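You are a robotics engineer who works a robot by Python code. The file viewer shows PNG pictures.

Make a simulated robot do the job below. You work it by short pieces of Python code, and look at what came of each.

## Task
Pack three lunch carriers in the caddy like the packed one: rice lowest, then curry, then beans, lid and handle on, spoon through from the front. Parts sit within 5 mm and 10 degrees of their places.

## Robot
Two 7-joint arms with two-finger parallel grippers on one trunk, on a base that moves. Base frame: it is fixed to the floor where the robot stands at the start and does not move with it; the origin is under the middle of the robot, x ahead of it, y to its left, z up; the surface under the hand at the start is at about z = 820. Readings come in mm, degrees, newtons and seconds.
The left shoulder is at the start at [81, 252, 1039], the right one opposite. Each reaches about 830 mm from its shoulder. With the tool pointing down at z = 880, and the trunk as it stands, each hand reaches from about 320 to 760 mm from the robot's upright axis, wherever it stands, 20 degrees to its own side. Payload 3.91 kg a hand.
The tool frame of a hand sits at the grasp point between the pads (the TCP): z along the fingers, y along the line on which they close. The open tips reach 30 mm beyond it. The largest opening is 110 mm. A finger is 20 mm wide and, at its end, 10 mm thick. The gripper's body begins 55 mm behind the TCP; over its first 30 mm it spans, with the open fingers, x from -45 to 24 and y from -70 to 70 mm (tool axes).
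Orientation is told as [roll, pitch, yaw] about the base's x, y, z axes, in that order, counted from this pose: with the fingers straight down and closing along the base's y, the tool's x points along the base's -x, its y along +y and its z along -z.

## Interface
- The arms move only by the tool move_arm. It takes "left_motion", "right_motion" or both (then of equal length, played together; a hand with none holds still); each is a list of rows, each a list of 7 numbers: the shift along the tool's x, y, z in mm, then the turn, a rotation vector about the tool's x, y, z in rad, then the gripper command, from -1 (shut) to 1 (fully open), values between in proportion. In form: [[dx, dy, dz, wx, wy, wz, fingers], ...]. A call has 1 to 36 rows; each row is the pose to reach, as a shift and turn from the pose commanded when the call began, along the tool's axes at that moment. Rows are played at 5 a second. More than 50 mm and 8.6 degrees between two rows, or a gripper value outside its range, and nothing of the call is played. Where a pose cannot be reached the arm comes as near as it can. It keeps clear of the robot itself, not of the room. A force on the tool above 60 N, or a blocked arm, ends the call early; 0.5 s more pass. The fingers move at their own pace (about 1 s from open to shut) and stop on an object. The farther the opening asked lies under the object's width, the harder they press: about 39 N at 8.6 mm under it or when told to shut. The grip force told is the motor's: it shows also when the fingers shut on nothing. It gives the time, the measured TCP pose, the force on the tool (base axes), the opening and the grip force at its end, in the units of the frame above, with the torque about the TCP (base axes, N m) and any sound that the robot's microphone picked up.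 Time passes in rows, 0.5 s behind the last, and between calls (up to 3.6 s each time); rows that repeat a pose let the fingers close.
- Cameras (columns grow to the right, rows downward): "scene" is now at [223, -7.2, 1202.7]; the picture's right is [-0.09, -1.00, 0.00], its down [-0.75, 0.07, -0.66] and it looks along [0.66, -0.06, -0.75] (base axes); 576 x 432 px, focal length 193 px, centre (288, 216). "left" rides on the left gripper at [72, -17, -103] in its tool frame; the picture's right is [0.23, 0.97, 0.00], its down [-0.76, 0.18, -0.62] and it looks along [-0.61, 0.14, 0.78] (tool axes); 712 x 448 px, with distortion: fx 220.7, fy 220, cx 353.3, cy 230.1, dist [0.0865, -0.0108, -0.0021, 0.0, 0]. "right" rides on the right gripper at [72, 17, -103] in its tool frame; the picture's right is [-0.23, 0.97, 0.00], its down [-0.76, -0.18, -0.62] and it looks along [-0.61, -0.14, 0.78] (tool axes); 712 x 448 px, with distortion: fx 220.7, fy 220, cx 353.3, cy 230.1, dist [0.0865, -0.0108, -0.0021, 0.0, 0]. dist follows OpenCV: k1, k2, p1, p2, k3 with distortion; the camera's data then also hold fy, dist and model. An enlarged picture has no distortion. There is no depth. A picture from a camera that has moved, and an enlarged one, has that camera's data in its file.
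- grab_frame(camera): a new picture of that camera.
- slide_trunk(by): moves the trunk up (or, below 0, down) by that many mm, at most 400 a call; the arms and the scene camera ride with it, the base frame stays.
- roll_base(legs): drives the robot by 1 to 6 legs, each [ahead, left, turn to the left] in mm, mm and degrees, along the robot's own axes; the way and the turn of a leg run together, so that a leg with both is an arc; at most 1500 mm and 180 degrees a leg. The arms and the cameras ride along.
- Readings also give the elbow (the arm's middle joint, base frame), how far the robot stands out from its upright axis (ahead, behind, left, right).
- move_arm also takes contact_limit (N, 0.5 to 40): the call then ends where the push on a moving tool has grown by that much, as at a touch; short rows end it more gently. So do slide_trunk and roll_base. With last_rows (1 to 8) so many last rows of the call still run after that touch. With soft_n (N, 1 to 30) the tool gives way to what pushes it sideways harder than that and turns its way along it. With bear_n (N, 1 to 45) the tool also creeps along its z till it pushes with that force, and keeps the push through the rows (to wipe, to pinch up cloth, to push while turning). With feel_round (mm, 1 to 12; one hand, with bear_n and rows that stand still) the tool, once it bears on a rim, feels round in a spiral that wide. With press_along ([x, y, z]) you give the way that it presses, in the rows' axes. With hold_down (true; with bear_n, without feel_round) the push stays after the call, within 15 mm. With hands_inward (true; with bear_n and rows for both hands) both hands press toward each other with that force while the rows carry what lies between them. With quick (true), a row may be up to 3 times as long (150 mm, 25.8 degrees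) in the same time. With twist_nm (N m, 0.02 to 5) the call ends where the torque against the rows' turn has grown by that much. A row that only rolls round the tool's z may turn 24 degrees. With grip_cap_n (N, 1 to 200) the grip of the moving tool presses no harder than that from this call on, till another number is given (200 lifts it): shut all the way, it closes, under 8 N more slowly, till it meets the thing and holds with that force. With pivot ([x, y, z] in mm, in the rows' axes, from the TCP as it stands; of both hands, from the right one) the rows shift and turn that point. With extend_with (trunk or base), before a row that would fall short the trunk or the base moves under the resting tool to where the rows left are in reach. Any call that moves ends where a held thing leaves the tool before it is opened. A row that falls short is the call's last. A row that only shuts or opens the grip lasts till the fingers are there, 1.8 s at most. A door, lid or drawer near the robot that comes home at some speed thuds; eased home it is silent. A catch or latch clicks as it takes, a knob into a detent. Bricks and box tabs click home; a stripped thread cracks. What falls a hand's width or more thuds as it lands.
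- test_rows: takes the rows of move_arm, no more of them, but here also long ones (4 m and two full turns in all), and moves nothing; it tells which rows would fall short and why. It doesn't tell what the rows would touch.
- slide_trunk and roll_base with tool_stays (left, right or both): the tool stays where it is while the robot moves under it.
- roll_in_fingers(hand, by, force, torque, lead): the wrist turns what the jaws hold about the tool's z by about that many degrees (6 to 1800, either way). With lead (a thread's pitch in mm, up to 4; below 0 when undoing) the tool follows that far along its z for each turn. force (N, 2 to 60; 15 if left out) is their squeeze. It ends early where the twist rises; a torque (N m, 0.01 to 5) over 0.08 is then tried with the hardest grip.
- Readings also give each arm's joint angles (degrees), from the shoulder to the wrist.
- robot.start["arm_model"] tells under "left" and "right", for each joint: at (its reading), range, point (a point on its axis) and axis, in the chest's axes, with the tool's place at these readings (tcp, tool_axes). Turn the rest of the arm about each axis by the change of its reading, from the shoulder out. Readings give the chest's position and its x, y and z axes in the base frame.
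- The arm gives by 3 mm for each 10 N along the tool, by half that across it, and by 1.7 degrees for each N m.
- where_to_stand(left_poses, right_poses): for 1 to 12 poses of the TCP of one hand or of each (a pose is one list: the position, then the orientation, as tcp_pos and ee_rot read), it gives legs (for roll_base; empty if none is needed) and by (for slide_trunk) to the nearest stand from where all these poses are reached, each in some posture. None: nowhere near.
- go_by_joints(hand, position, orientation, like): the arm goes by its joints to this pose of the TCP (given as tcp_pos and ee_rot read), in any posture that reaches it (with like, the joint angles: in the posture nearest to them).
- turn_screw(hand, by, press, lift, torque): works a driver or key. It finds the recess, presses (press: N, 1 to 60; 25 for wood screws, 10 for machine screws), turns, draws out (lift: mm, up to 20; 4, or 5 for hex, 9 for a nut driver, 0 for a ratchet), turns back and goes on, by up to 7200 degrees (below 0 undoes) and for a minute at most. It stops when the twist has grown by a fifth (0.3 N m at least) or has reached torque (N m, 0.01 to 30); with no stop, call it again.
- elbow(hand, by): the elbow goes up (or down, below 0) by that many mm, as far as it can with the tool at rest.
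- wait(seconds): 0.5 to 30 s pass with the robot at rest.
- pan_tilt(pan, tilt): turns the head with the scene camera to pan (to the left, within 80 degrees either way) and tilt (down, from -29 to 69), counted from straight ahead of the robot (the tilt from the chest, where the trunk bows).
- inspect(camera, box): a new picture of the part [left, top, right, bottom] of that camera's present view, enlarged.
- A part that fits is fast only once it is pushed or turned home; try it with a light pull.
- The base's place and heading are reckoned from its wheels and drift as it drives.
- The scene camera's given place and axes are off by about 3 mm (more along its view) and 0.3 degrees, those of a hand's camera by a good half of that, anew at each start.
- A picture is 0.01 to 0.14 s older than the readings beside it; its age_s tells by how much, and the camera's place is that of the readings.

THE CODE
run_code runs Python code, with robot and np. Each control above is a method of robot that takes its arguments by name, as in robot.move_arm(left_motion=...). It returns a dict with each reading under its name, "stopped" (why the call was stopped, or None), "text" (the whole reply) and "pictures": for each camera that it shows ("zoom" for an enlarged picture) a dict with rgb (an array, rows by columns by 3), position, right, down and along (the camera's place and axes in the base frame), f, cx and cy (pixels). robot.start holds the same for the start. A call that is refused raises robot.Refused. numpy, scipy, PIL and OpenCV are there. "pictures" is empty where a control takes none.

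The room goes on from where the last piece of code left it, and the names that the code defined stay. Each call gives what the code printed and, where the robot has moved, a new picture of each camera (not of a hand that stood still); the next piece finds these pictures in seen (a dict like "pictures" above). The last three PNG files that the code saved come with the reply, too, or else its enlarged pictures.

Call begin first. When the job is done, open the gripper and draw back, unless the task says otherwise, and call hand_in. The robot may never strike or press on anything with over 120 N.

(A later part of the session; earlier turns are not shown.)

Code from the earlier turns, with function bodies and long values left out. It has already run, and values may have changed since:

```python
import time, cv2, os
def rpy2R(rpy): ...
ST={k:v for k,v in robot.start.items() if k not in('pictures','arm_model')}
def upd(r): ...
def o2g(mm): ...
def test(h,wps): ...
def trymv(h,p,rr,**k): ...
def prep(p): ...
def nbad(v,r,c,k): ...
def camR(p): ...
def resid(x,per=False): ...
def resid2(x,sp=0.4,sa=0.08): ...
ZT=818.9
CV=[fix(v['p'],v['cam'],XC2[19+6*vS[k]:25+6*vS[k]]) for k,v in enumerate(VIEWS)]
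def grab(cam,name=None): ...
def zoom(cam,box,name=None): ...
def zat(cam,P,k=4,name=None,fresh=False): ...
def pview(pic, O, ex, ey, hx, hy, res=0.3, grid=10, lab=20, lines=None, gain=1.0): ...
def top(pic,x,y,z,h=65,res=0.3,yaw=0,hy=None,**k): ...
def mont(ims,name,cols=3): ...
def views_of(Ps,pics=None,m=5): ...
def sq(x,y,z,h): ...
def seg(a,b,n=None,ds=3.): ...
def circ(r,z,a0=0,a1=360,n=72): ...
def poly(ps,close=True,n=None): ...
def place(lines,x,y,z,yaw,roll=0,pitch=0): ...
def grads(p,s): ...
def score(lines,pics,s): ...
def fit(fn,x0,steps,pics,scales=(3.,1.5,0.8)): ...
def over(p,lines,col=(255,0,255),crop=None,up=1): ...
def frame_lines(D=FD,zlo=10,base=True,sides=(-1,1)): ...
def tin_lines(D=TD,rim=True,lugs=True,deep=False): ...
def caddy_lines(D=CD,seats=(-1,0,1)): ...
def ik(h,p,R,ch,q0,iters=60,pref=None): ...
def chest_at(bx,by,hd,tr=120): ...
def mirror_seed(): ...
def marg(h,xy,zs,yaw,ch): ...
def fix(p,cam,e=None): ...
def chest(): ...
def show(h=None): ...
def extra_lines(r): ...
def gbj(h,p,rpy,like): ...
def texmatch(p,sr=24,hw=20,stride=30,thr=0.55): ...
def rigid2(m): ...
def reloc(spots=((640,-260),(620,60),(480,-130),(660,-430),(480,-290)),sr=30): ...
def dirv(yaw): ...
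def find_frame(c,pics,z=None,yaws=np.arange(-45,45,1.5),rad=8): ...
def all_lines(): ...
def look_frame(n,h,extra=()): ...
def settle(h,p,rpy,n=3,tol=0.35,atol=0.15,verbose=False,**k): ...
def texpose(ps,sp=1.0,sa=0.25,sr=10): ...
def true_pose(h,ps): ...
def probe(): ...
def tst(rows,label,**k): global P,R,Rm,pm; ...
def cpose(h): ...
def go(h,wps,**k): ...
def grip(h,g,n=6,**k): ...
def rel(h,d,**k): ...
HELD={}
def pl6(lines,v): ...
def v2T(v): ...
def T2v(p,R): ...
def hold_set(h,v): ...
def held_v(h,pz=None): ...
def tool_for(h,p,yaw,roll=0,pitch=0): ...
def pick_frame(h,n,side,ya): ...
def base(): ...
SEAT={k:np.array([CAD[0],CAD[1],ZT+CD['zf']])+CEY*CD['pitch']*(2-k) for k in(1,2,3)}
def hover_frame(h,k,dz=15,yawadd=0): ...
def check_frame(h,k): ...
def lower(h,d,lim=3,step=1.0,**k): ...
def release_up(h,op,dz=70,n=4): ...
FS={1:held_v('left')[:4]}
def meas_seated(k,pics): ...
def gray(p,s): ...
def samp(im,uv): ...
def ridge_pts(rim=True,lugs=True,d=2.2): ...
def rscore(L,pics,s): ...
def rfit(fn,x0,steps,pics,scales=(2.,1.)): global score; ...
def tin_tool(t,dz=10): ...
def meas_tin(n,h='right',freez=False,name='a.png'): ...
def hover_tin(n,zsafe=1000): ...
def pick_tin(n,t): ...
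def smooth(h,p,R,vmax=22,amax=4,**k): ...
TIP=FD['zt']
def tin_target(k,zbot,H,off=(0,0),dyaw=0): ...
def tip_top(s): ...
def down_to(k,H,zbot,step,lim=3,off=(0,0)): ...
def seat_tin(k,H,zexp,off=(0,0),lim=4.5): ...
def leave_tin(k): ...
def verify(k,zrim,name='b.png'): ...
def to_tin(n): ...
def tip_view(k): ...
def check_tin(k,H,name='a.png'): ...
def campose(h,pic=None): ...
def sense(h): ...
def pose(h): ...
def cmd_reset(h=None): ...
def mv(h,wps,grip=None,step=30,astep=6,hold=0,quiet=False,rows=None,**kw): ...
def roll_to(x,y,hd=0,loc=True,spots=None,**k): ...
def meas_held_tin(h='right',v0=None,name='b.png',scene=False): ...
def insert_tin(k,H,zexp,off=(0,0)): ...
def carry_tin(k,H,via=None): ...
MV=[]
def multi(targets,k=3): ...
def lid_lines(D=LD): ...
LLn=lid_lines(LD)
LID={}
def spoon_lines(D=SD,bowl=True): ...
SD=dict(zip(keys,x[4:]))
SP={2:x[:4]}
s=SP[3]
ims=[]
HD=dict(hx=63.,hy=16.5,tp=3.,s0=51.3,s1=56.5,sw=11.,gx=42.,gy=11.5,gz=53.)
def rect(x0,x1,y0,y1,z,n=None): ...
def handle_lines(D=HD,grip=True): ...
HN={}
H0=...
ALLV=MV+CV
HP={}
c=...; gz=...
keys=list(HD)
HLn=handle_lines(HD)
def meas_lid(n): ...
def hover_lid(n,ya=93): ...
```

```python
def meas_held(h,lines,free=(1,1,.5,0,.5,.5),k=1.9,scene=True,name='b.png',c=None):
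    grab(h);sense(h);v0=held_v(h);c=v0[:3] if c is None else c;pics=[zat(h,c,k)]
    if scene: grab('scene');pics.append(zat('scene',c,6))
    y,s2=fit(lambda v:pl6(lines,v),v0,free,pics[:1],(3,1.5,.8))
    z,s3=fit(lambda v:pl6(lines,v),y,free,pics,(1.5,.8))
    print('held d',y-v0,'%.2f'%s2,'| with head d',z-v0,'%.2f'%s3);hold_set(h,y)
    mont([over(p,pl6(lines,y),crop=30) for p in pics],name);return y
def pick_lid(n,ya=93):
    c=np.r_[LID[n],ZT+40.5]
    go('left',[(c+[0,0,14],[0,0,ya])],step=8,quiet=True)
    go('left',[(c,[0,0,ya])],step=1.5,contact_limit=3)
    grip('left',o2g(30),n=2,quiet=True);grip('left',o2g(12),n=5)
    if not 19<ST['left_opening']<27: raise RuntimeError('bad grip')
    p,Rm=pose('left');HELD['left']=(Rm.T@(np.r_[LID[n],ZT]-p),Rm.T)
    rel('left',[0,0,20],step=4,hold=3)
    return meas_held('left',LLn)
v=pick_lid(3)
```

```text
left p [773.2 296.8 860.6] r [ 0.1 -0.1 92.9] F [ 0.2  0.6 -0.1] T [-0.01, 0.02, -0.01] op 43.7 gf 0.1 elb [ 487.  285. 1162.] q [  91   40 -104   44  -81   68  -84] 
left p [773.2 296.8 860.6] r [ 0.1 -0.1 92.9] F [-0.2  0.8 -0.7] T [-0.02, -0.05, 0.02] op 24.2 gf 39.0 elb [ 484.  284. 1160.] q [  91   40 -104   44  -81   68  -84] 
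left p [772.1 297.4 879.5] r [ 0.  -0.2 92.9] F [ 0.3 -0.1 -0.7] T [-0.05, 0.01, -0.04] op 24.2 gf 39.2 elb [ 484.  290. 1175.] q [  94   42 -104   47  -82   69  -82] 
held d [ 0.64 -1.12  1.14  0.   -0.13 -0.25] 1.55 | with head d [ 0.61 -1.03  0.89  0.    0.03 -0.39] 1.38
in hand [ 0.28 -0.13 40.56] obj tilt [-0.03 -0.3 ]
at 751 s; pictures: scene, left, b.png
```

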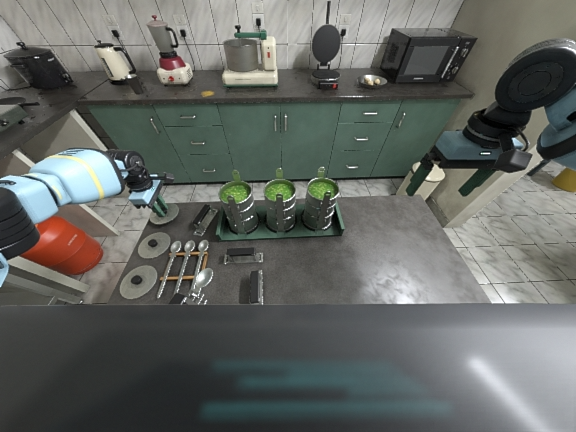

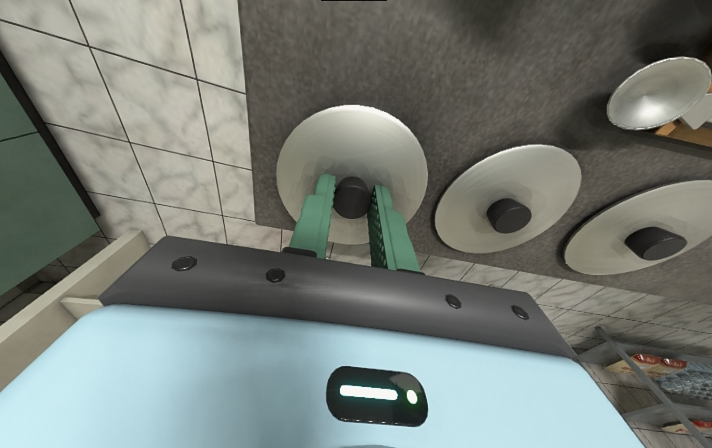

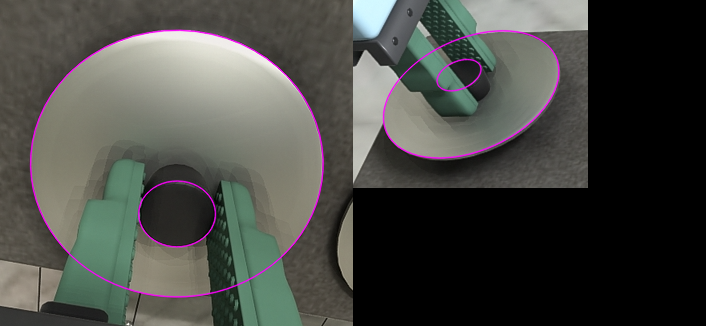

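```python
TOPn=frame_lines(zlo=160,base=False)
def lid_target(k,z,off=(0,0)): f=FS[k];return tool_for('left',[f[0]+off[0],f[1]+off[1],SEAT[k][2]+z],0)
def loc(k,d): ex=dirv(FS[k][3]);return np.array([d[0]*ex[0]+d[1]*ex[1],-d[0]*ex[1]+d[1]*ex[0]])
def carry_lid(k):
    p,R=cpose('left');T,RT=lid_target(k,TIP+28)
    smooth('left',[p[0],p[1],T[2]],R,vmax=30,quiet=True);smooth('left',T,RT,vmax=30,quiet=True)
    go('left',[lid_target(k,TIP+14)],step=4,contact_limit=3,quiet=True)
    go('left',[lid_target(k,TIP+5)],step=3,contact_limit=3)
def check_lid(k,name='a.png'):
    v0=held_v('left');f=FS[k];grab('left');grab('scene');c=np.r_[f[:2],SEAT[k][2]+TIP]
    a=zat('left',c,2.2);b=zat('scene',c,6)
    g,sg=fit(lambda u:place(TOPn,u[0],u[1],SEAT[k][2],u[2]),f[[0,1,3]],[1,1,.3],[a],(2,1.2,.8))
    g2,sg2=fit(lambda u:place(TOPn,u[0],u[1],SEAT[k][2],u[2]),f[[0,1,3]],[1,1,.3],[b],(1.5,.8))
    print('lid-frame: reading',loc(k,v0[:2]-f[:2]),'| hand cam',loc(k,v0[:2]-g[:2]),'%.2f'%sg,'| frame by hand',g-f[[0,1,3]],'by head',g2-f[[0,1,3]],'| cmd',loc(k,held_v('left',cpose('left'))[:2]-f[:2]),'z over tip %.1f'%(v0[2]-c[2]))
    mont([over(a,pl6(LLn,v0)+place(TOPn,g[0],g[1],SEAT[k][2],g[2])),over(b,pl6(LLn,v0)+place(TOPn,g2[0],g2[1],SEAT[k][2],g2[2]))],name)
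carry_lid(1);check_lid(1)
```

```text
left p [ 739.7   -1.6 1069.8] r [ 0.4 -0.4 93. ] F [-0.5 -0.4  0. ] T [-0.03, -0.02, -0.02] op 24.2 gf 39.1 elb [ 526.  214. 1280.] q [ 114   27 -101   79  -80   86  -36] 
lid-frame: reading [-0.71  0.85] | hand cam [-0.32  5.78] 0.55 | frame by hand [-0.19 -4.94  6.8 ] by head [0.43 1.01 0.26] | cmd [-0.12  0.14] z over tip 4.2
at 759 s; pictures: scene, left, a.png
```

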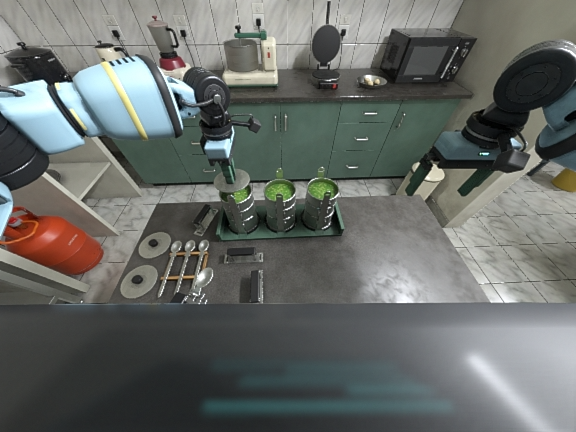

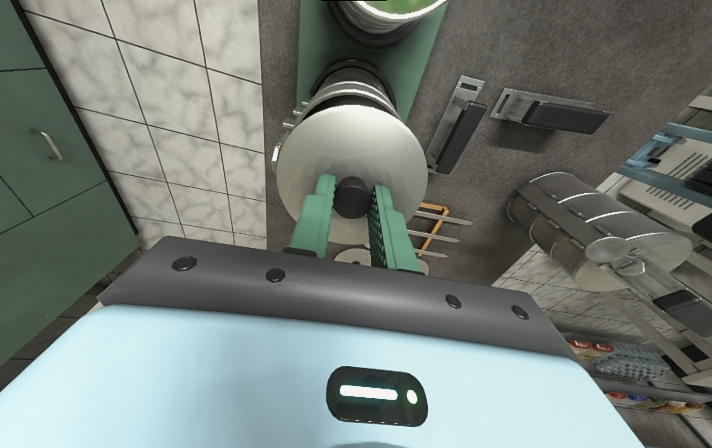

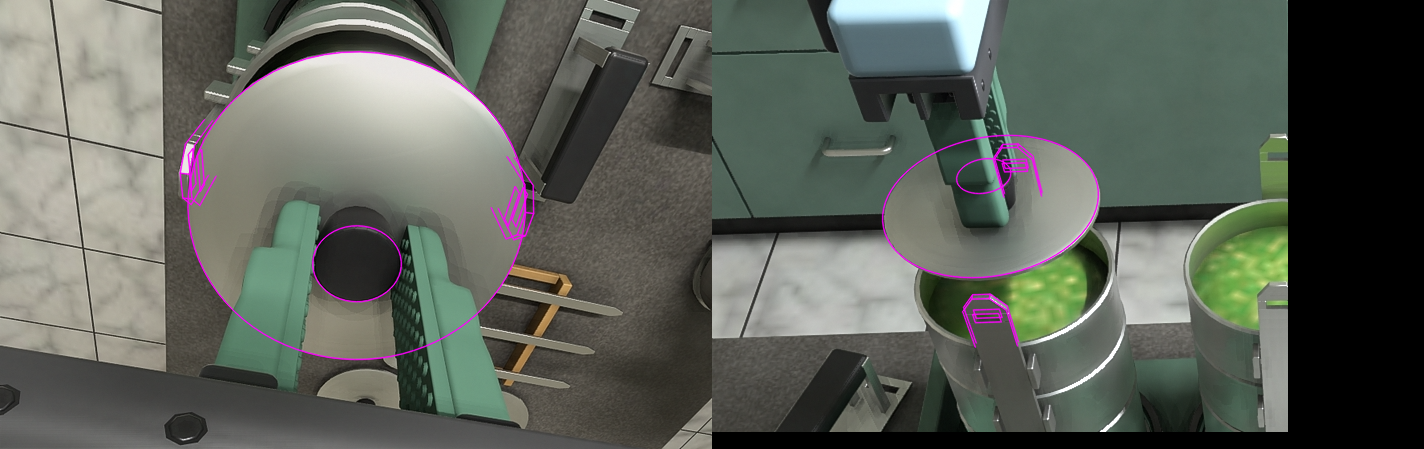

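```python
def tips_view(h,k,extra=[],k_=5,hh=18):
    f=FS[k];ims=[]
    for s in(1,-1):
        c=np.r_[f[:2],SEAT[k][2]+TIP]+s*53.8*dirv(f[3]);a=zat(h,c,k_)
        ims.append(top(a,*c,h=hh,hy=12,res=0.07,yaw=f[3],grid=2,lab=4,lines=place(tip_top(s)[:4],f[0],f[1],SEAT[k][2],f[3])+extra))
    return ims
mont(tips_view('left',1,pl6(LLn[:1],held_v('left'))),'a.png')
```

```text
at 759 s; pictures: a.png
```

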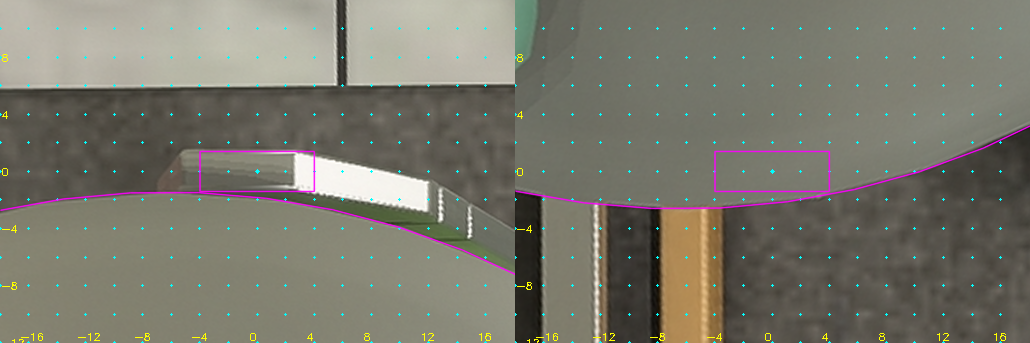

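```python
def lid_down(k,z,step,lim=2.5,off=(0,0)):
    r=mv('left',[lid_target(k,z,off)],step=step,contact_limit=lim,quiet=True)
    v=held_v('left');print('lid bottom at %.1f'%(v[2]-SEAT[k][2]),'xy',loc(k,v[:2]-FS[k][:2]),'F',ST['left_ft_force'],'T',ST['left_ft_torque']);return r
def put_lid(k,off=(0,0)):
    r=lid_down(k,TIP-12,0.8,off=off)
    if r['stopped']: raise RuntimeError('touch at tips')
    r=lid_down(k,158,1.5,off=off)
    if r['stopped']: raise RuntimeError('touch on the way')
    r=lid_down(k,143,0.6,lim=12,off=off)
    z=held_v('left')[2]-SEAT[k][2]
    if not(r['stopped'] and 146<z<152): raise RuntimeError('lid not seated %.1f'%z)
    grip('left',o2g(42),n=4,quiet=True)
    p,R=cpose('left');go('left',[([p[0],p[1],1085],R)],step=8,contact_limit=4,quiet=True)
    ver_lid(k)
LIDON={}
def ver_lid(k,name='a.png'):
    grab('left');grab('scene');f=FS[k];c=np.r_[f[:2],SEAT[k][2]+149];a=zat('left',c+[0,0,15],2.4);b=zat('scene',c+[0,0,10],6)
    g,sg=fit(lambda u:place(TOPn,u[0],u[1],SEAT[k][2]+u[3],u[2]),np.r_[f[[0,1,3]],0],[1,1,.3,.5],[a,b],(2,1.2,.8))
    v,sc=fit(lambda v:pl6(LLn,v),np.r_[c,0,0,0],[1,1,1,0,.5,.5],[a,b],(2,1.2,.8));LIDON[k]=v
    print('frame top',g-np.r_[f[[0,1,3]],0],'%.2f'%sg,'| lid off',loc(k,v[:2]-g[:2]),'z %.1f'%(v[2]-SEAT[k][2]),'tilt',v[4:],'%.2f'%sc)
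    mont([over(p,pl6(LLn,v)+place(TOPn,g[0],g[1],SEAT[k][2]+g[3],g[2]),crop=30) for p in(a,b)],name)
put_lid(1,(0,0.5))
```

```text
lid bottom at 181.4 xy [-0.1   0.52] F [-0.1, 0.0, -0.9] T [0.01, -0.02, -0.02]
lid bottom at 157.8 xy [-1.06  0.74] F [0.0, 0.5, -0.1] T [0.03, 0.01, 0.01]
left p [ 740.3   -2.5 1022.7] r [ 0.  -0.3 92.9] F [-0.6 -0.2 -0.5] T [0.0, -0.02, 0.01] op 24.2 gf 39.1 elb [ 530.  218. 1255.] q [ 110   27 -103   80  -83   81  -36] STOP:stopped in row 24 (left hand): the force on the tool changed by as much as was asked; the comma
lid bottom at 149.9 xy [ 0.1  -0.14] F [-0.6, -0.2, -0.5] T [0.0, -0.02, 0.01]
frame top [ 0.02 -0.02 -0.07  0.19] 1.04 | lid off [ 0.43 -0.35] z 149.6 tilt [-0.05  0.09] 1.43
at 777 s; pictures: scene, left, a.png
```

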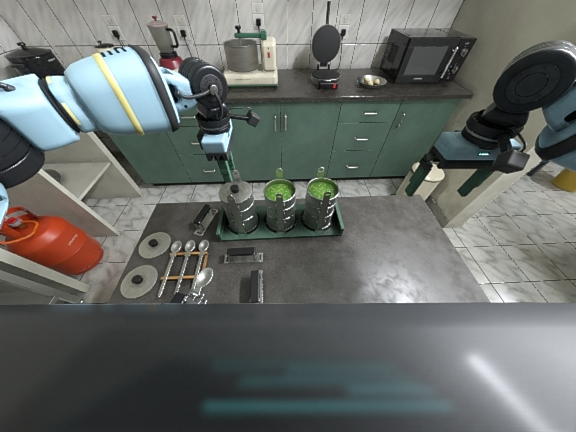

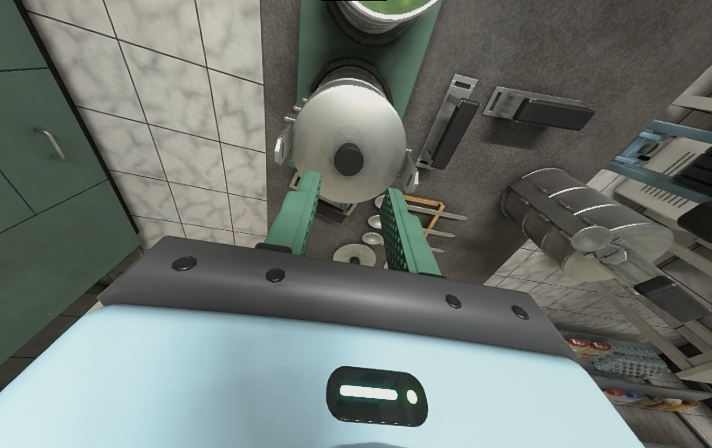

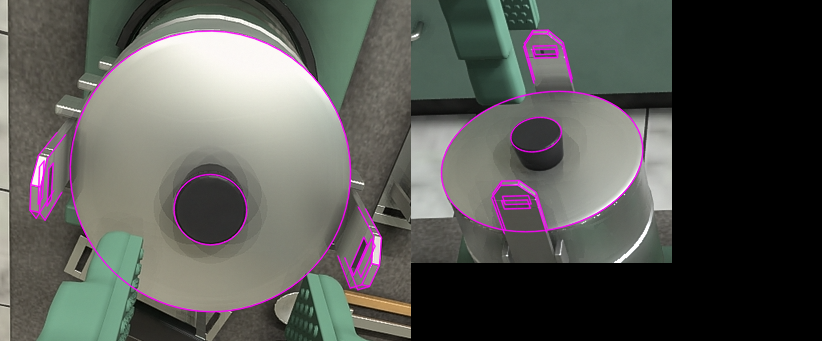

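```python
def meas_top(k,h='left',name='c.png',zrel=1085):
    f=FS[k];p,R=cpose(h);res=[];ims=[]
    if p[2]<zrel-3: go(h,[([p[0],p[1],zrel],R)],quiet=True)
    for i,d in enumerate([(0,0,0),(0,0,-4)]):
        go(h,[([f[0],f[1],zrel+d[2]],[0,0,93])],quiet=True)
        grab('scene');c=np.r_[f[:2],SEAT[k][2]+175];a=zat(h,c,2.4);b=zat('scene',c,6)
        g,sg=fit(lambda u:place(TOPn,u[0],u[1],SEAT[k][2]+0.2,u[2]),f[[0,1,3]],[1,1,.3],[a],(2,1.2,.8))
        g2,sg2=fit(lambda u:place(TOPn,u[0],u[1],SEAT[k][2]+0.2,u[2]),f[[0,1,3]],[1,1,.3],[b],(2,1.2,.8))
        print('top',k,'hand',g-f[[0,1,3]],'%.2f'%sg,'head',g2-f[[0,1,3]],'%.2f'%sg2);res+=[g,g2]
    g=np.mean(res,0);FS[k][[0,1,3]]=g;print('FS',k,FS[k][:3]-SEAT[k],FS[k][3])
    mont([over(p,place(TOPn,g[0],g[1],SEAT[k][2]+0.2,g[2]),crop=30) for p in(a,b)],name)
meas_top(2)
if hover_lid(2):
    pick_lid(2);carry_lid(2)
    print('cmd',loc(2,held_v('left',cpose('left'))[:2]-FS[2][:2]),'read',loc(2,held_v('left')[:2]-FS[2][:2]))
    mont(tips_view('left',2,pl6(LLn[:1],held_v('left'))),'a.png')
```

```text
top 2 hand [-0.18  0.22  0.2 ] 1.02 head [-1.64  1.58  1.67] 0.86
top 2 hand [0.97 0.92 0.41] 0.91 head [ 0.26 -0.13 -0.14] 0.80
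FS 2 [ 1.05 -0.55  0.  ] 1.8520837212538894
left p [648.4 291.9 904.5] r [-0.2  0.  92.9] F [-0.1 -0.4 -0.3] T [0.01, -0.01, 0.02] op 44.2 gf 0.0 elb [ 382.  386. 1214.] q [  99   66 -108   90  -92   68  -62] 
lid 2 hand d [-0.6  -0.43] 1.78 head d [-0.18 -0.14] 1.74
left p [648.7 289.9 859.1] r [-0.2  0.1 92.9] F [ 0.  -0.3 -0.1] T [0.0, 0.01, 0.01] op 44.2 gf 0.1 elb [ 393.  377. 1197.] q [  97   63 -112   87  -92   61  -62] 
left p [648.6 290.  859. ] r [-0.2  0.1 92.9] F [-0.4 -0.1 -0.4] T [-0.01, -0.03, -0.02] op 24.2 gf 38.5 elb [ 393.  377. 1197.] q [  97   63 -112   87  -92   61  -62] 
left p [647.  291.7 878.9] r [-0.2  0.  93. ] F [ 0.4  0.2 -1.2] T [-0.02, 0.01, 0.01] op 24.2 gf 39.2 elb [ 387.  385. 1202.] q [  99   65 -111   89  -92   64  -62] 
held d [ 1.1  -2.06  0.31  0.    0.01 -0.27] 1.54 | with head d [ 1.1  -2.05  0.15  0.    0.16 -0.21] 1.34
in hand [ 0.18 -0.09 39.76] obj tilt [ 0.03 -0.26]
left p [ 747.4 -138.2 1070.1] r [ 0.3  0.2 92.9] F [ 0.   0.  -0.3] T [0.03, 0.04, -0.02] op 24.2 gf 39.1 elb [ 549.   98. 1273.] q [112   6 -99  63 -79  86 -32] 
cmd [-0.18 -0.16] read [-1.07 -0.95]
at 801 s; pictures: scene, left, c.png, b.png, a.png
```

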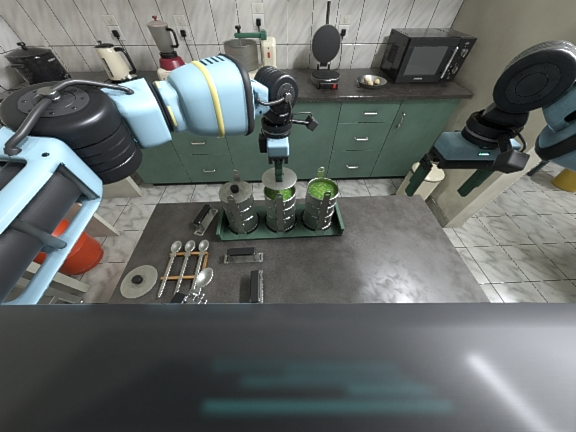

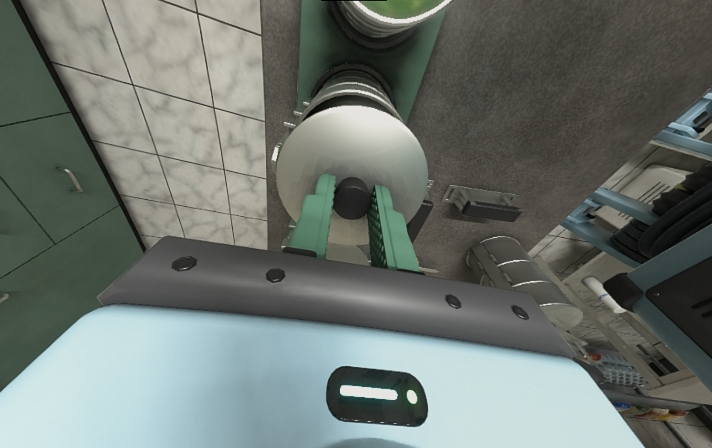

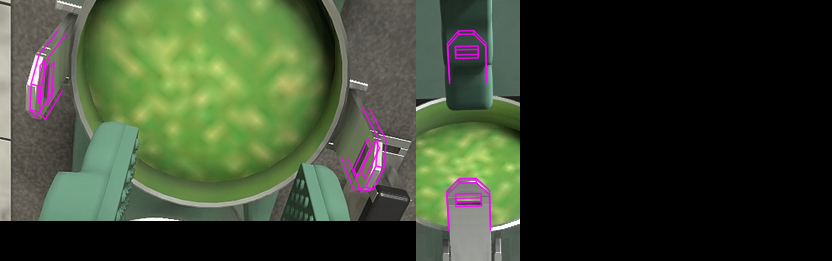

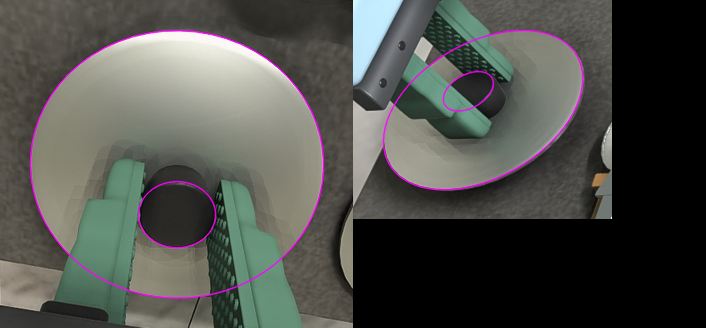

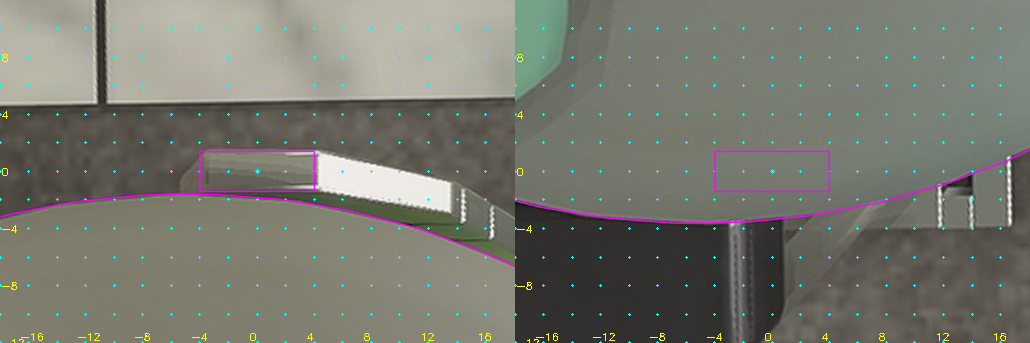

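```python
put_lid(2)
go('left',[([640,130,1120],[0,0,93])],quiet=True)
for st in [(200,-265,0,185),(205,-285,0,185),(200,-240,-8,185)]:
    ch=chest_at(*st);print('STAND',st,ch[0],'seat3',marg('left',SEAT[3],[1020,1120],93,ch),'lid1',marg('left',LID[1],[860,1100],93,ch))
```

```text
lid bottom at 180.9 xy [ 0.96 -0.86] F [0.0, 0.0, -0.7] T [-0.04, 0.0, 0.03]
lid bottom at 159.7 xy [-0.34  1.22] F [-0.9, -0.4, -0.3] T [-0.02, -0.01, -0.01]
left p [ 749.9 -137.7 1023.9] r [ 0.   0.1 92.9] F [-0.2  0.5  0.5] T [0.04, -0.07, 0.04] op 24.2 gf 39.2 elb [ 553.   95. 1247.] q [ 108    6 -101   62  -82   82  -32] STOP:stopped in row 25 (left hand): the force on the tool changed by as much as was asked; the comma
lid bottom at 151.9 xy [ 1.58 -0.55] F [-0.2, 0.5, 0.5] T [0.04, -0.07, 0.04]
frame top [-0.32 -0.66 -0.14  1.1 ] 0.82 | lid off [1.51 0.  ] z 150.4 tilt [-0.21  0.17] 1.34
STAND (200, -265, 0, 185) [ 225.59 -265.   1228.99] seat3  19/ 22 q4=64 elb=[ 577  -24 1255] lid1  40/ 14 q4=103 elb=[ 261  321 1210]
STAND (205, -285, 0, 185) [ 230.59 -285.   1228.99] seat3  18/ 21 q4=69 elb=[ 581  -22 1261] lid1  43/ 15 q4=100 elb=[ 260  301 1212]
STAND (200, -240, -8, 185) [ 225.34 -243.56 1228.99] seat3  12/ 15 q4=73 elb=[ 609   -7 1274] lid1  32/ 23 q4=111 elb=[ 278  337 1231]
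at 822 s; pictures: scene, left, a.png
```

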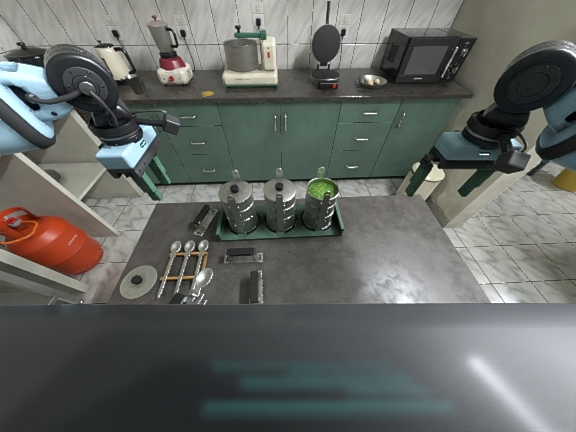

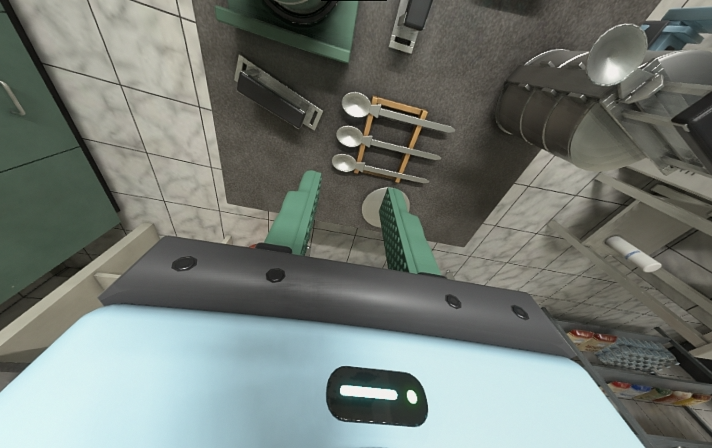

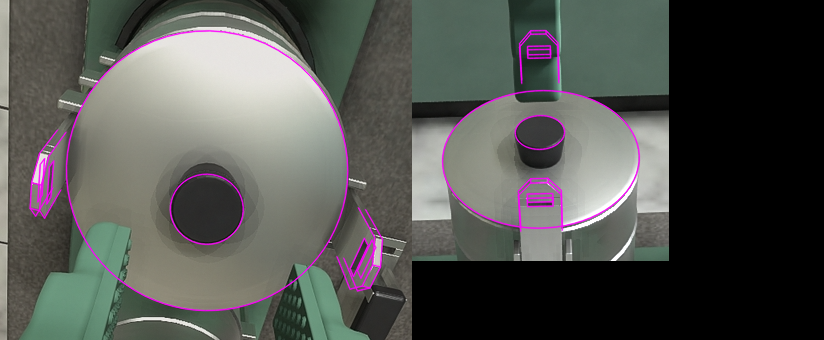

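```python
if hover_lid(1):
    pick_lid(1)
    p,R=cpose('left');smooth('left',[p[0],p[1],1000],R,vmax=30,quiet=True);smooth('left',[620,160,1110],R,vmax=30,quiet=True)
    roll_to(203,-270,0,spots=((640,-260),(620,60),(560,-170),(660,-430),(560,-330)))
    grab('scene');b=zat('scene',SEAT[3]+[0,0,150],6);f=FS[3]
    g2,sg2=fit(lambda u:place(TOPn,u[0],u[1],SEAT[3][2]+0.2,u[2]),f[[0,1,3]],[1,1,.3],[b],(2,1.2,.8));print(g2-f[[0,1,3]],sg2)
    carry_lid(3)
    print('cmd',loc(3,held_v('left',cpose('left'))[:2]-FS[3][:2]),'read',loc(3,held_v('left')[:2]-FS[3][:2]))
    mont(tips_view('left',3,pl6(LLn[:1],held_v('left'))),'a.png')
```

```text
left p [525.1 287.1 901.1] r [ 0.1 -0.  92.8] F [-0.7  0.2 -0.1] T [-0.05, 0.01, -0.03] op 44.3 gf 0.2 elb [ 276.  422. 1215.] q [  98   85 -110  116 -103   67  -53] 
lid 1 hand d [0.75 0.15] 1.64 head d [-0.13 -0.07] 1.77
left p [524.5 285.8 858.8] r [ 0.1  0.  92.9] F [ 0.3 -0.3 -0.2] T [0.02, 0.03, 0.01] op 44.3 gf 0.0 elb [ 293.  415. 1206.] q [  93   81 -112  113 -106   61  -52] 
left p [524.4 285.8 858.8] r [ 0.2  0.  92.9] F [ 0.3  0.  -1. ] T [-0.02, 0.02, 0.01] op 24.1 gf 39.4 elb [ 293.  415. 1206.] q [  93   81 -112  113 -106   61  -52] 
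left p [523.8 285.4 879.7] r [ 0.1 -0.  92.9] F [ 0.9  0.4 -0.5] T [-0.01, -0.02, -0.01] op 24.1 gf 39.5 elb [ 282.  423. 1211.] q [  95   83 -110  115 -104   64  -52] 
held d [ 1.85 -0.69  0.38  0.   -0.1  -0.38] 1.54 | with head d [ 1.72 -0.54  0.25  0.    0.09 -0.28] 1.35
in hand [ 0.56 -0.21 39.51] obj tilt [-0.04 -0.41]
rolled [204.5, -267.8, 0.3] None [] chest [211.1, -266.9, 1235.6]
reloc n [31, 7, 47, 57, 85] shift [-0.35  0.13] rot 0.03 res 0.09 base [ 204.39 -267.77] 0.3
[-0.19  0.1  -0.07] 1.3331879137364169
left p [ 755.6 -271.6 1069.1] r [ 0.7 -0.3 93. ] F [ 0.2 -0.8 -1.2] T [0.02, -0.03, -0.04] op 24.1 gf 38.9 elb [ 563.  -35. 1255.] q [109   2 -93  58 -84  90 -31] 
cmd [-0.05  0.21] read [-0.27  1.05]
at 846 s; pictures: scene, right, left, b.png, a.png
```

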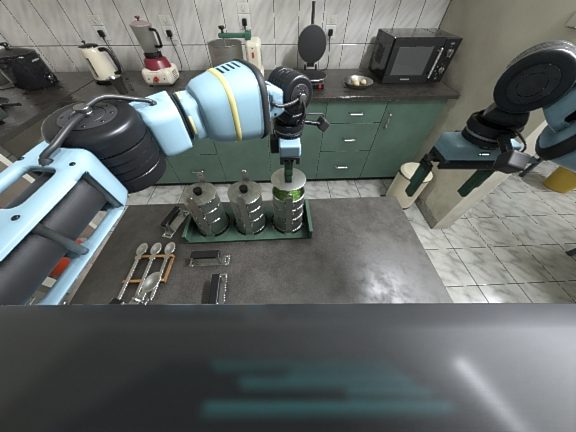

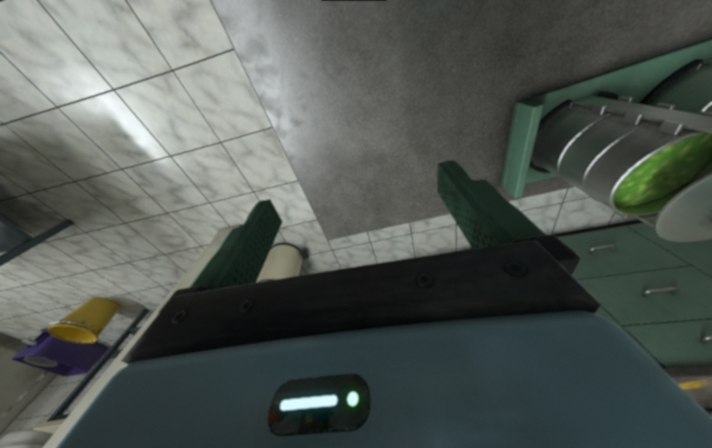

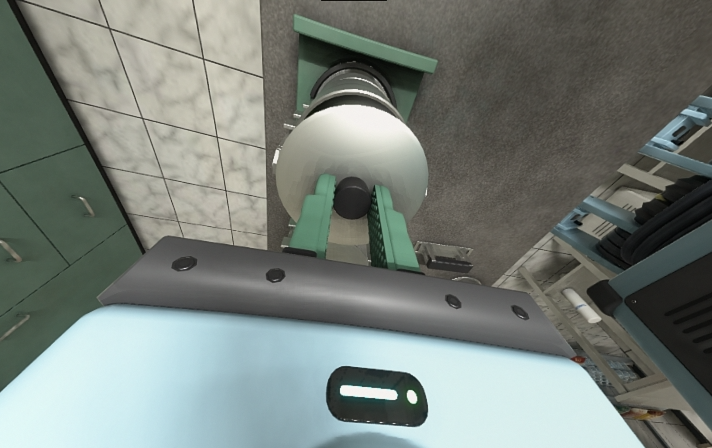

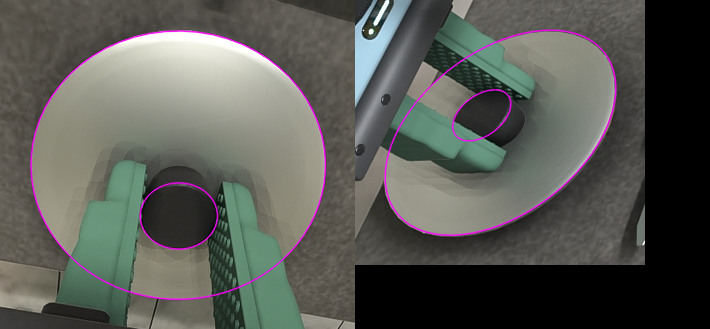

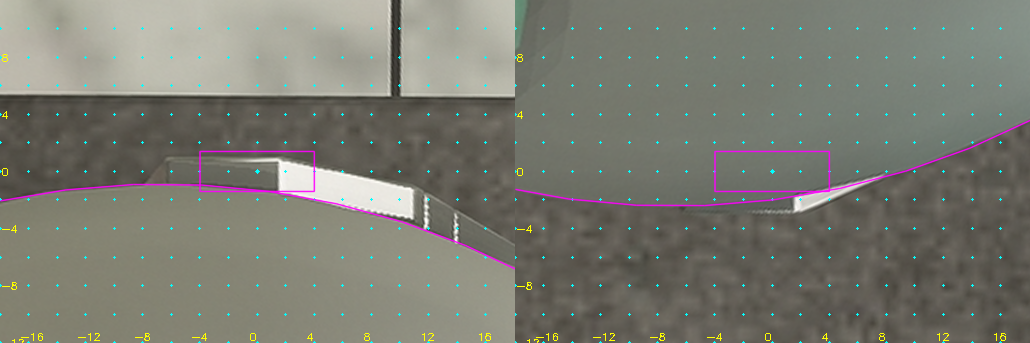

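```python
put_lid(3,(-0.3,0.2))
```

```text
lid bottom at 180.4 xy [1.64 0.5 ] F [-1.1, 0.2, 0.2] T [0.0, 0.0, 0.03]
lid bottom at 157.8 xy [ 0.82 -0.76] F [-0.5, -0.3, -0.7] T [0.0, 0.02, 0.03]
left p [ 755.4 -272.4 1022.2] r [ 0.3 -0.2 92.8] F [ 0.7 -0.4  0.6] T [0.0, -0.01, 0.01] op 24.1 gf 38.6 elb [ 563.  -32. 1232.] q [105   2 -95  59 -87  86 -31] STOP:stopped in row 25 (left hand): the force on the tool changed by as much as was asked; the comma
lid bottom at 150.4 xy [-0.28  0.16] F [0.7, -0.4, 0.6] T [0.0, -0.01, 0.01]
frame top [0.26 0.42 0.18 0.39] 0.99 | lid off [ 0.11 -1.21] z 149.8 tilt [0.34 0.02] 1.39
at 864 s; pictures: scene, left, a.png
```

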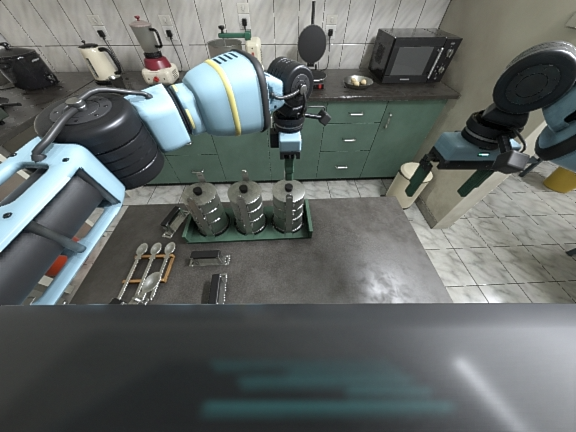

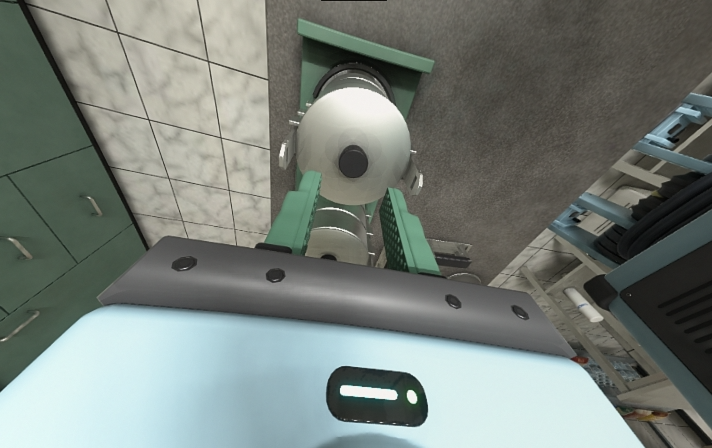

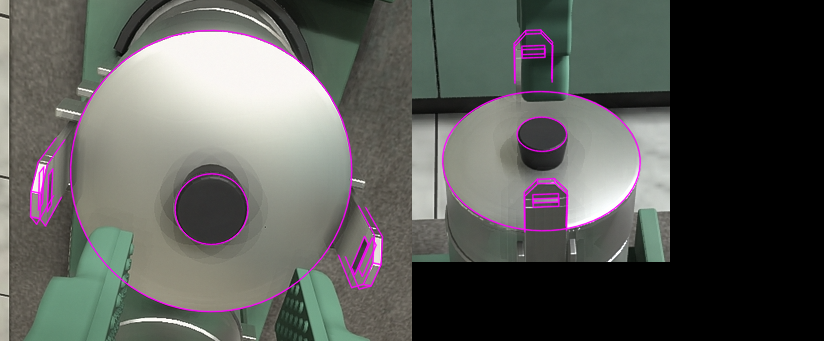

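```python
FS[3][[0,1,3]]+=[0.1,0.3,0.1]
def meas_handle(n,h):
    grab(h);grab('scene');c=np.r_[HN[n][:2],ZT+15];pics=[zat(h,c,2.0),zat('scene',c,5)];Ln=handle_lines(HD,grip=False)
    x,sc=fit(lambda v:place(Ln,v[0],v[1],ZT,v[2]),HN[n],[1,1,.5],pics[:1],(3,1.5,.8))
    y,s2=fit(lambda v:place(Ln,v[0],v[1],ZT,v[2]),HN[n],[1,1,.5],pics[1:],(3,1.5,.8))
    print('handle',n,'hand d',x-HN[n],'%.2f'%sc,'head d',y-HN[n],'%.2f'%s2)
    mont([over(pics[0],place(HLn,*x[:2],ZT,x[2]),crop=30),over(pics[1],place(HLn,*y[:2],ZT,y[2]),crop=30)],'a.png')
    return sc>0.8 and np.abs(x-HN[n]).max()<3
def hover_handle(n,h,ya,zs=1110):
    c=np.r_[HN[n][:2],ZT+63];p,R=cpose(h);w=[([p[0],p[1],max(p[2],zs)],R),([c[0],c[1],max(p[2],zs)],[0,0,ya]),(c+[0,0,50],[0,0,ya])]
    t=test(h,w+[(c,[0,0,ya])])
    if 'every row' not in t: raise RuntimeError(t)
    go(h,w[:2],grip=o2g(102),quiet=True);go(h,w[2:],step=15,contact_limit=5);return meas_handle(n,h)
print(hover_handle(1,'left',HN[1][2]-90))
```

```text
left p [600.9 -18.4 930.5] r [-0.4 -0.2  2.9] F [ 0.3 -0.7 -0.2] T [0.02, -0.03, 0.0] op 102.1 gf 0.1 elb [ 443.  237. 1187.] q [  94   55  -97  117 -103   78 -114] 
handle 1 hand d [-0.51  0.35  0.27] 1.70 head d [ 0.29 -0.22 -0.05] 1.56
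True
at 875 s; pictures: scene, left, a.png
```

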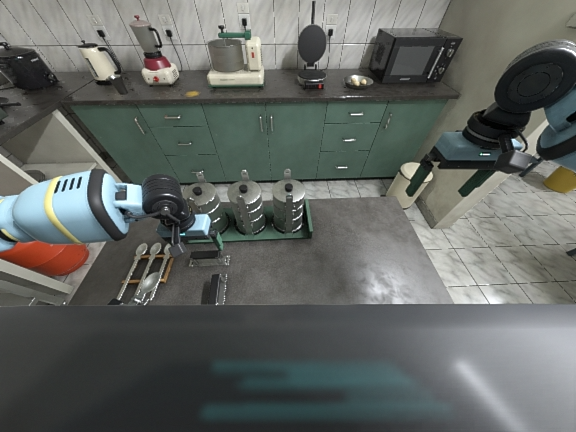

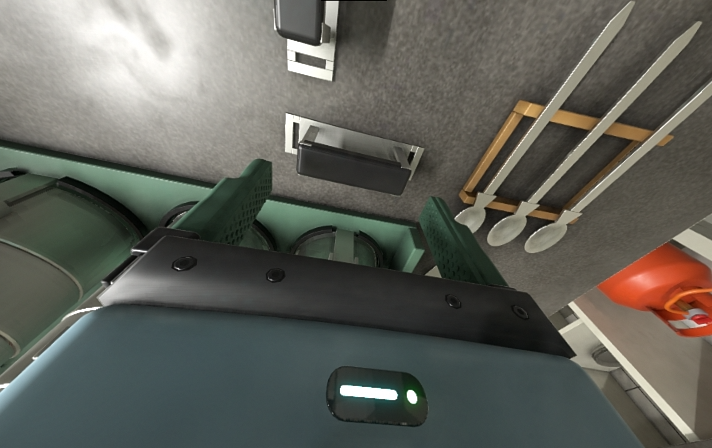

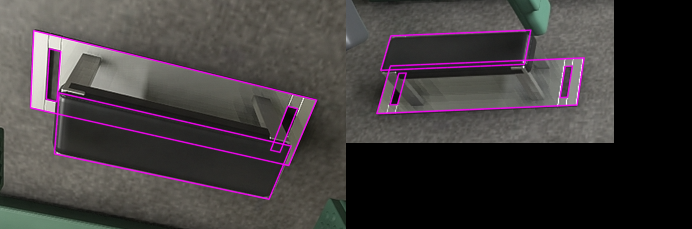

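```python
HPn=handle_lines(HD,grip=False)
def pick_handle(n,h,ya):
    c=np.r_[HN[n][:2],ZT+63]
    go(h,[(c+[0,0,25],[0,0,ya])],step=8,quiet=True,contact_limit=4)
    go(h,[(c,[0,0,ya])],step=2,contact_limit=3)
    grip(h,o2g(92),n=2,quiet=True);grip(h,o2g(72),n=5)
    if not 81<ST[h+'_opening']<90: raise RuntimeError('bad grip')
    p,Rm=pose(h);HELD[h]=(Rm.T@(np.r_[HN[n][:2],ZT]-p),Rm.T@v2T([0,0,0,HN[n][2],0,0])[1])
    rel(h,[0,0,20],step=4,hold=3)
    return meas_held(h,HLn,free=(1,1,.5,.5,.3,.3),k=2.1,c=held_v(h)[:3]+[0,0,15])
v=pick_handle(1,'left',HN[1][2]-90)
```

```text
left p [600.8 -18.8 881.3] r [0.1 0.2 2.8] F [ 0.  -0.1 -1. ] T [0.06, 0.04, 0.01] op 102.1 gf 0.2 elb [ 448.  229. 1164.] q [  88   53  -99  113 -108   74 -114] 
left p [600.1 -18.6 882.7] r [0.2 0.2 2.7] F [0.3 0.3 0.3] T [0.01, -0.03, -0.04] op 86.8 gf 39.3 elb [ 445.  229. 1165.] q [  88   53  -99  113 -108   74 -114] 
left p [599.1 -20.3 900.7] r [0.2 0.3 2.8] F [-0.5 -0.4 -0.4] T [0.03, -0.03, -0.01] op 86.8 gf 39.6 elb [ 444.  232. 1172.] q [  90   53  -98  115 -106   77 -113] 
held d [-0.34 -0.23  1.32  0.34 -0.88 -0.44] 1.21 | with head d [ 0.34 -0.31  1.21  0.11 -1.5  -0.23] 1.14
in hand [ 0.47 -0.27 62.48] obj tilt [-0.8  -0.45]
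at 884 s; pictures: scene, left, b.png
```

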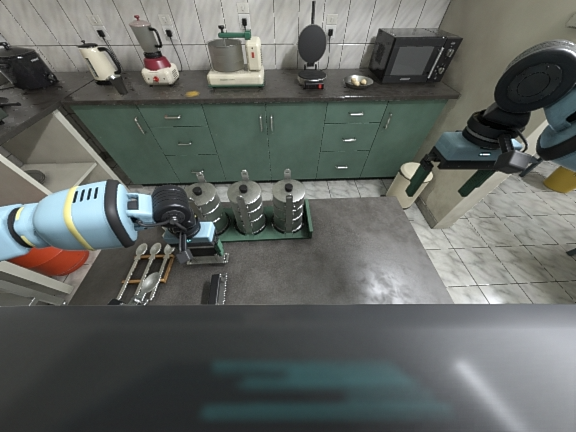

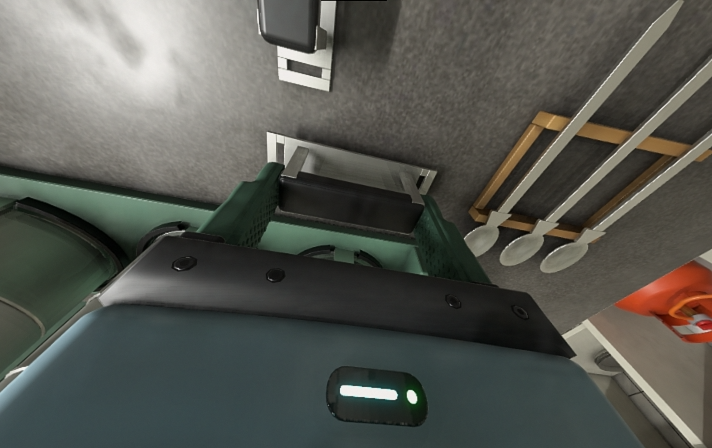

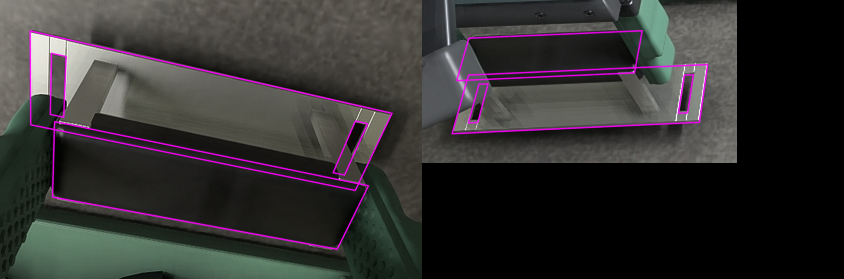

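```python
def refit_handle(h,Rg):
    HELD[h]=(HELD[h][0],Rg)
    return meas_held(h,HPn,free=(1,1,.5,.5,0,0),k=2.1,c=held_v(h)[:3]+[0,0,15],scene=False)
Rg=rpy2R([0.2,0.2,2.7]).T@v2T([0,0,0,92.73,0,0])[1]
refit_handle('left',Rg)
HY={}
def h_target(h,k,z,off=(0,0),dyaw=0):
    f=FS[k];ex=dirv(f[3]);ey=dirv(f[3]+90)
    return tool_for(h,np.r_[f[:2],SEAT[k][2]+z]+off[0]*ex+off[1]*ey,f[3]+HY[h]+dyaw)
def carry_handle(h,k):
    p,R=cpose(h);T,RT=h_target(h,k,245)
    smooth(h,[p[0],p[1],T[2]],R,vmax=30,quiet=True);smooth(h,T,RT,vmax=30,amax=5,quiet=True)
    go(h,[h_target(h,k,TIP+16)],step=6,contact_limit=3,quiet=True)
    go(h,[h_target(h,k,TIP+5)],step=3,contact_limit=3)
def slots_view(h,k,name='a.png'):
    v=held_v(h);f=FS[k];ims=[]
    for s in(1,-1):
        c=np.r_[f[:2],SEAT[k][2]+TIP+0.3]+s*53.8*dirv(f[3]);a=zat(h,c+[0,0,4],6)
        ims.append(top(a,*c,h=22,hy=12,res=0.07,yaw=f[3],grid=2,lab=4,lines=place(tip_top(s)[:4],f[0],f[1],SEAT[k][2]+0.3,f[3])+pl6(HPn[4:],v)))
    grab('scene');b=zat('scene',np.r_[f[:2],SEAT[k][2]+TIP]-40*dirv(f[3]),6)
    ims.append(cv2.resize(over(b,pl6(HPn,v)+place(TOPn,f[0],f[1],SEAT[k][2],f[3]))[130:300,130:445],None,fx=2,fy=2,interpolation=cv2.INTER_CUBIC))
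    print('handle-frame: read',loc(k,v[:2]-f[:2]),'yaw %.2f'%((v[3]-f[3]+90)%180-90),'tilt',v[4:],'cmd',loc(k,held_v(h,cpose(h))[:2]-f[:2]),'over tip %.1f'%(v[2]-SEAT[k][2]-TIP))
    mont(ims,name,2)
HY['left']=180
carry_handle('left',3);slots_view('left',3)
```

```text
held d [ 0.27  0.05 -0.17  0.02  0.    0.  ] 1.27 | with head d [ 0.27  0.06 -0.19  0.02  0.    0.  ] 1.27
in hand [ 0.2  -0.24 62.65] obj tilt [ 0.09 -0.01]
left p [ 756.8 -273.4 1092.1] r [-0.1  0.1 93.1] F [ 0.3 -0.8 -0.5] T [-0.01, 0.0, 0.01] op 86.8 gf 38.8 elb [ 559.  -38. 1269.] q [111   2 -92  58 -83  92 -31] 
handle-frame: read [ 1.33 -1.07] yaw 0.04 tilt [-0.1   0.27] cmd [ 0.22 -0.18] over tip 4.5
at 895 s; pictures: scene, left, b.png, a.png
```

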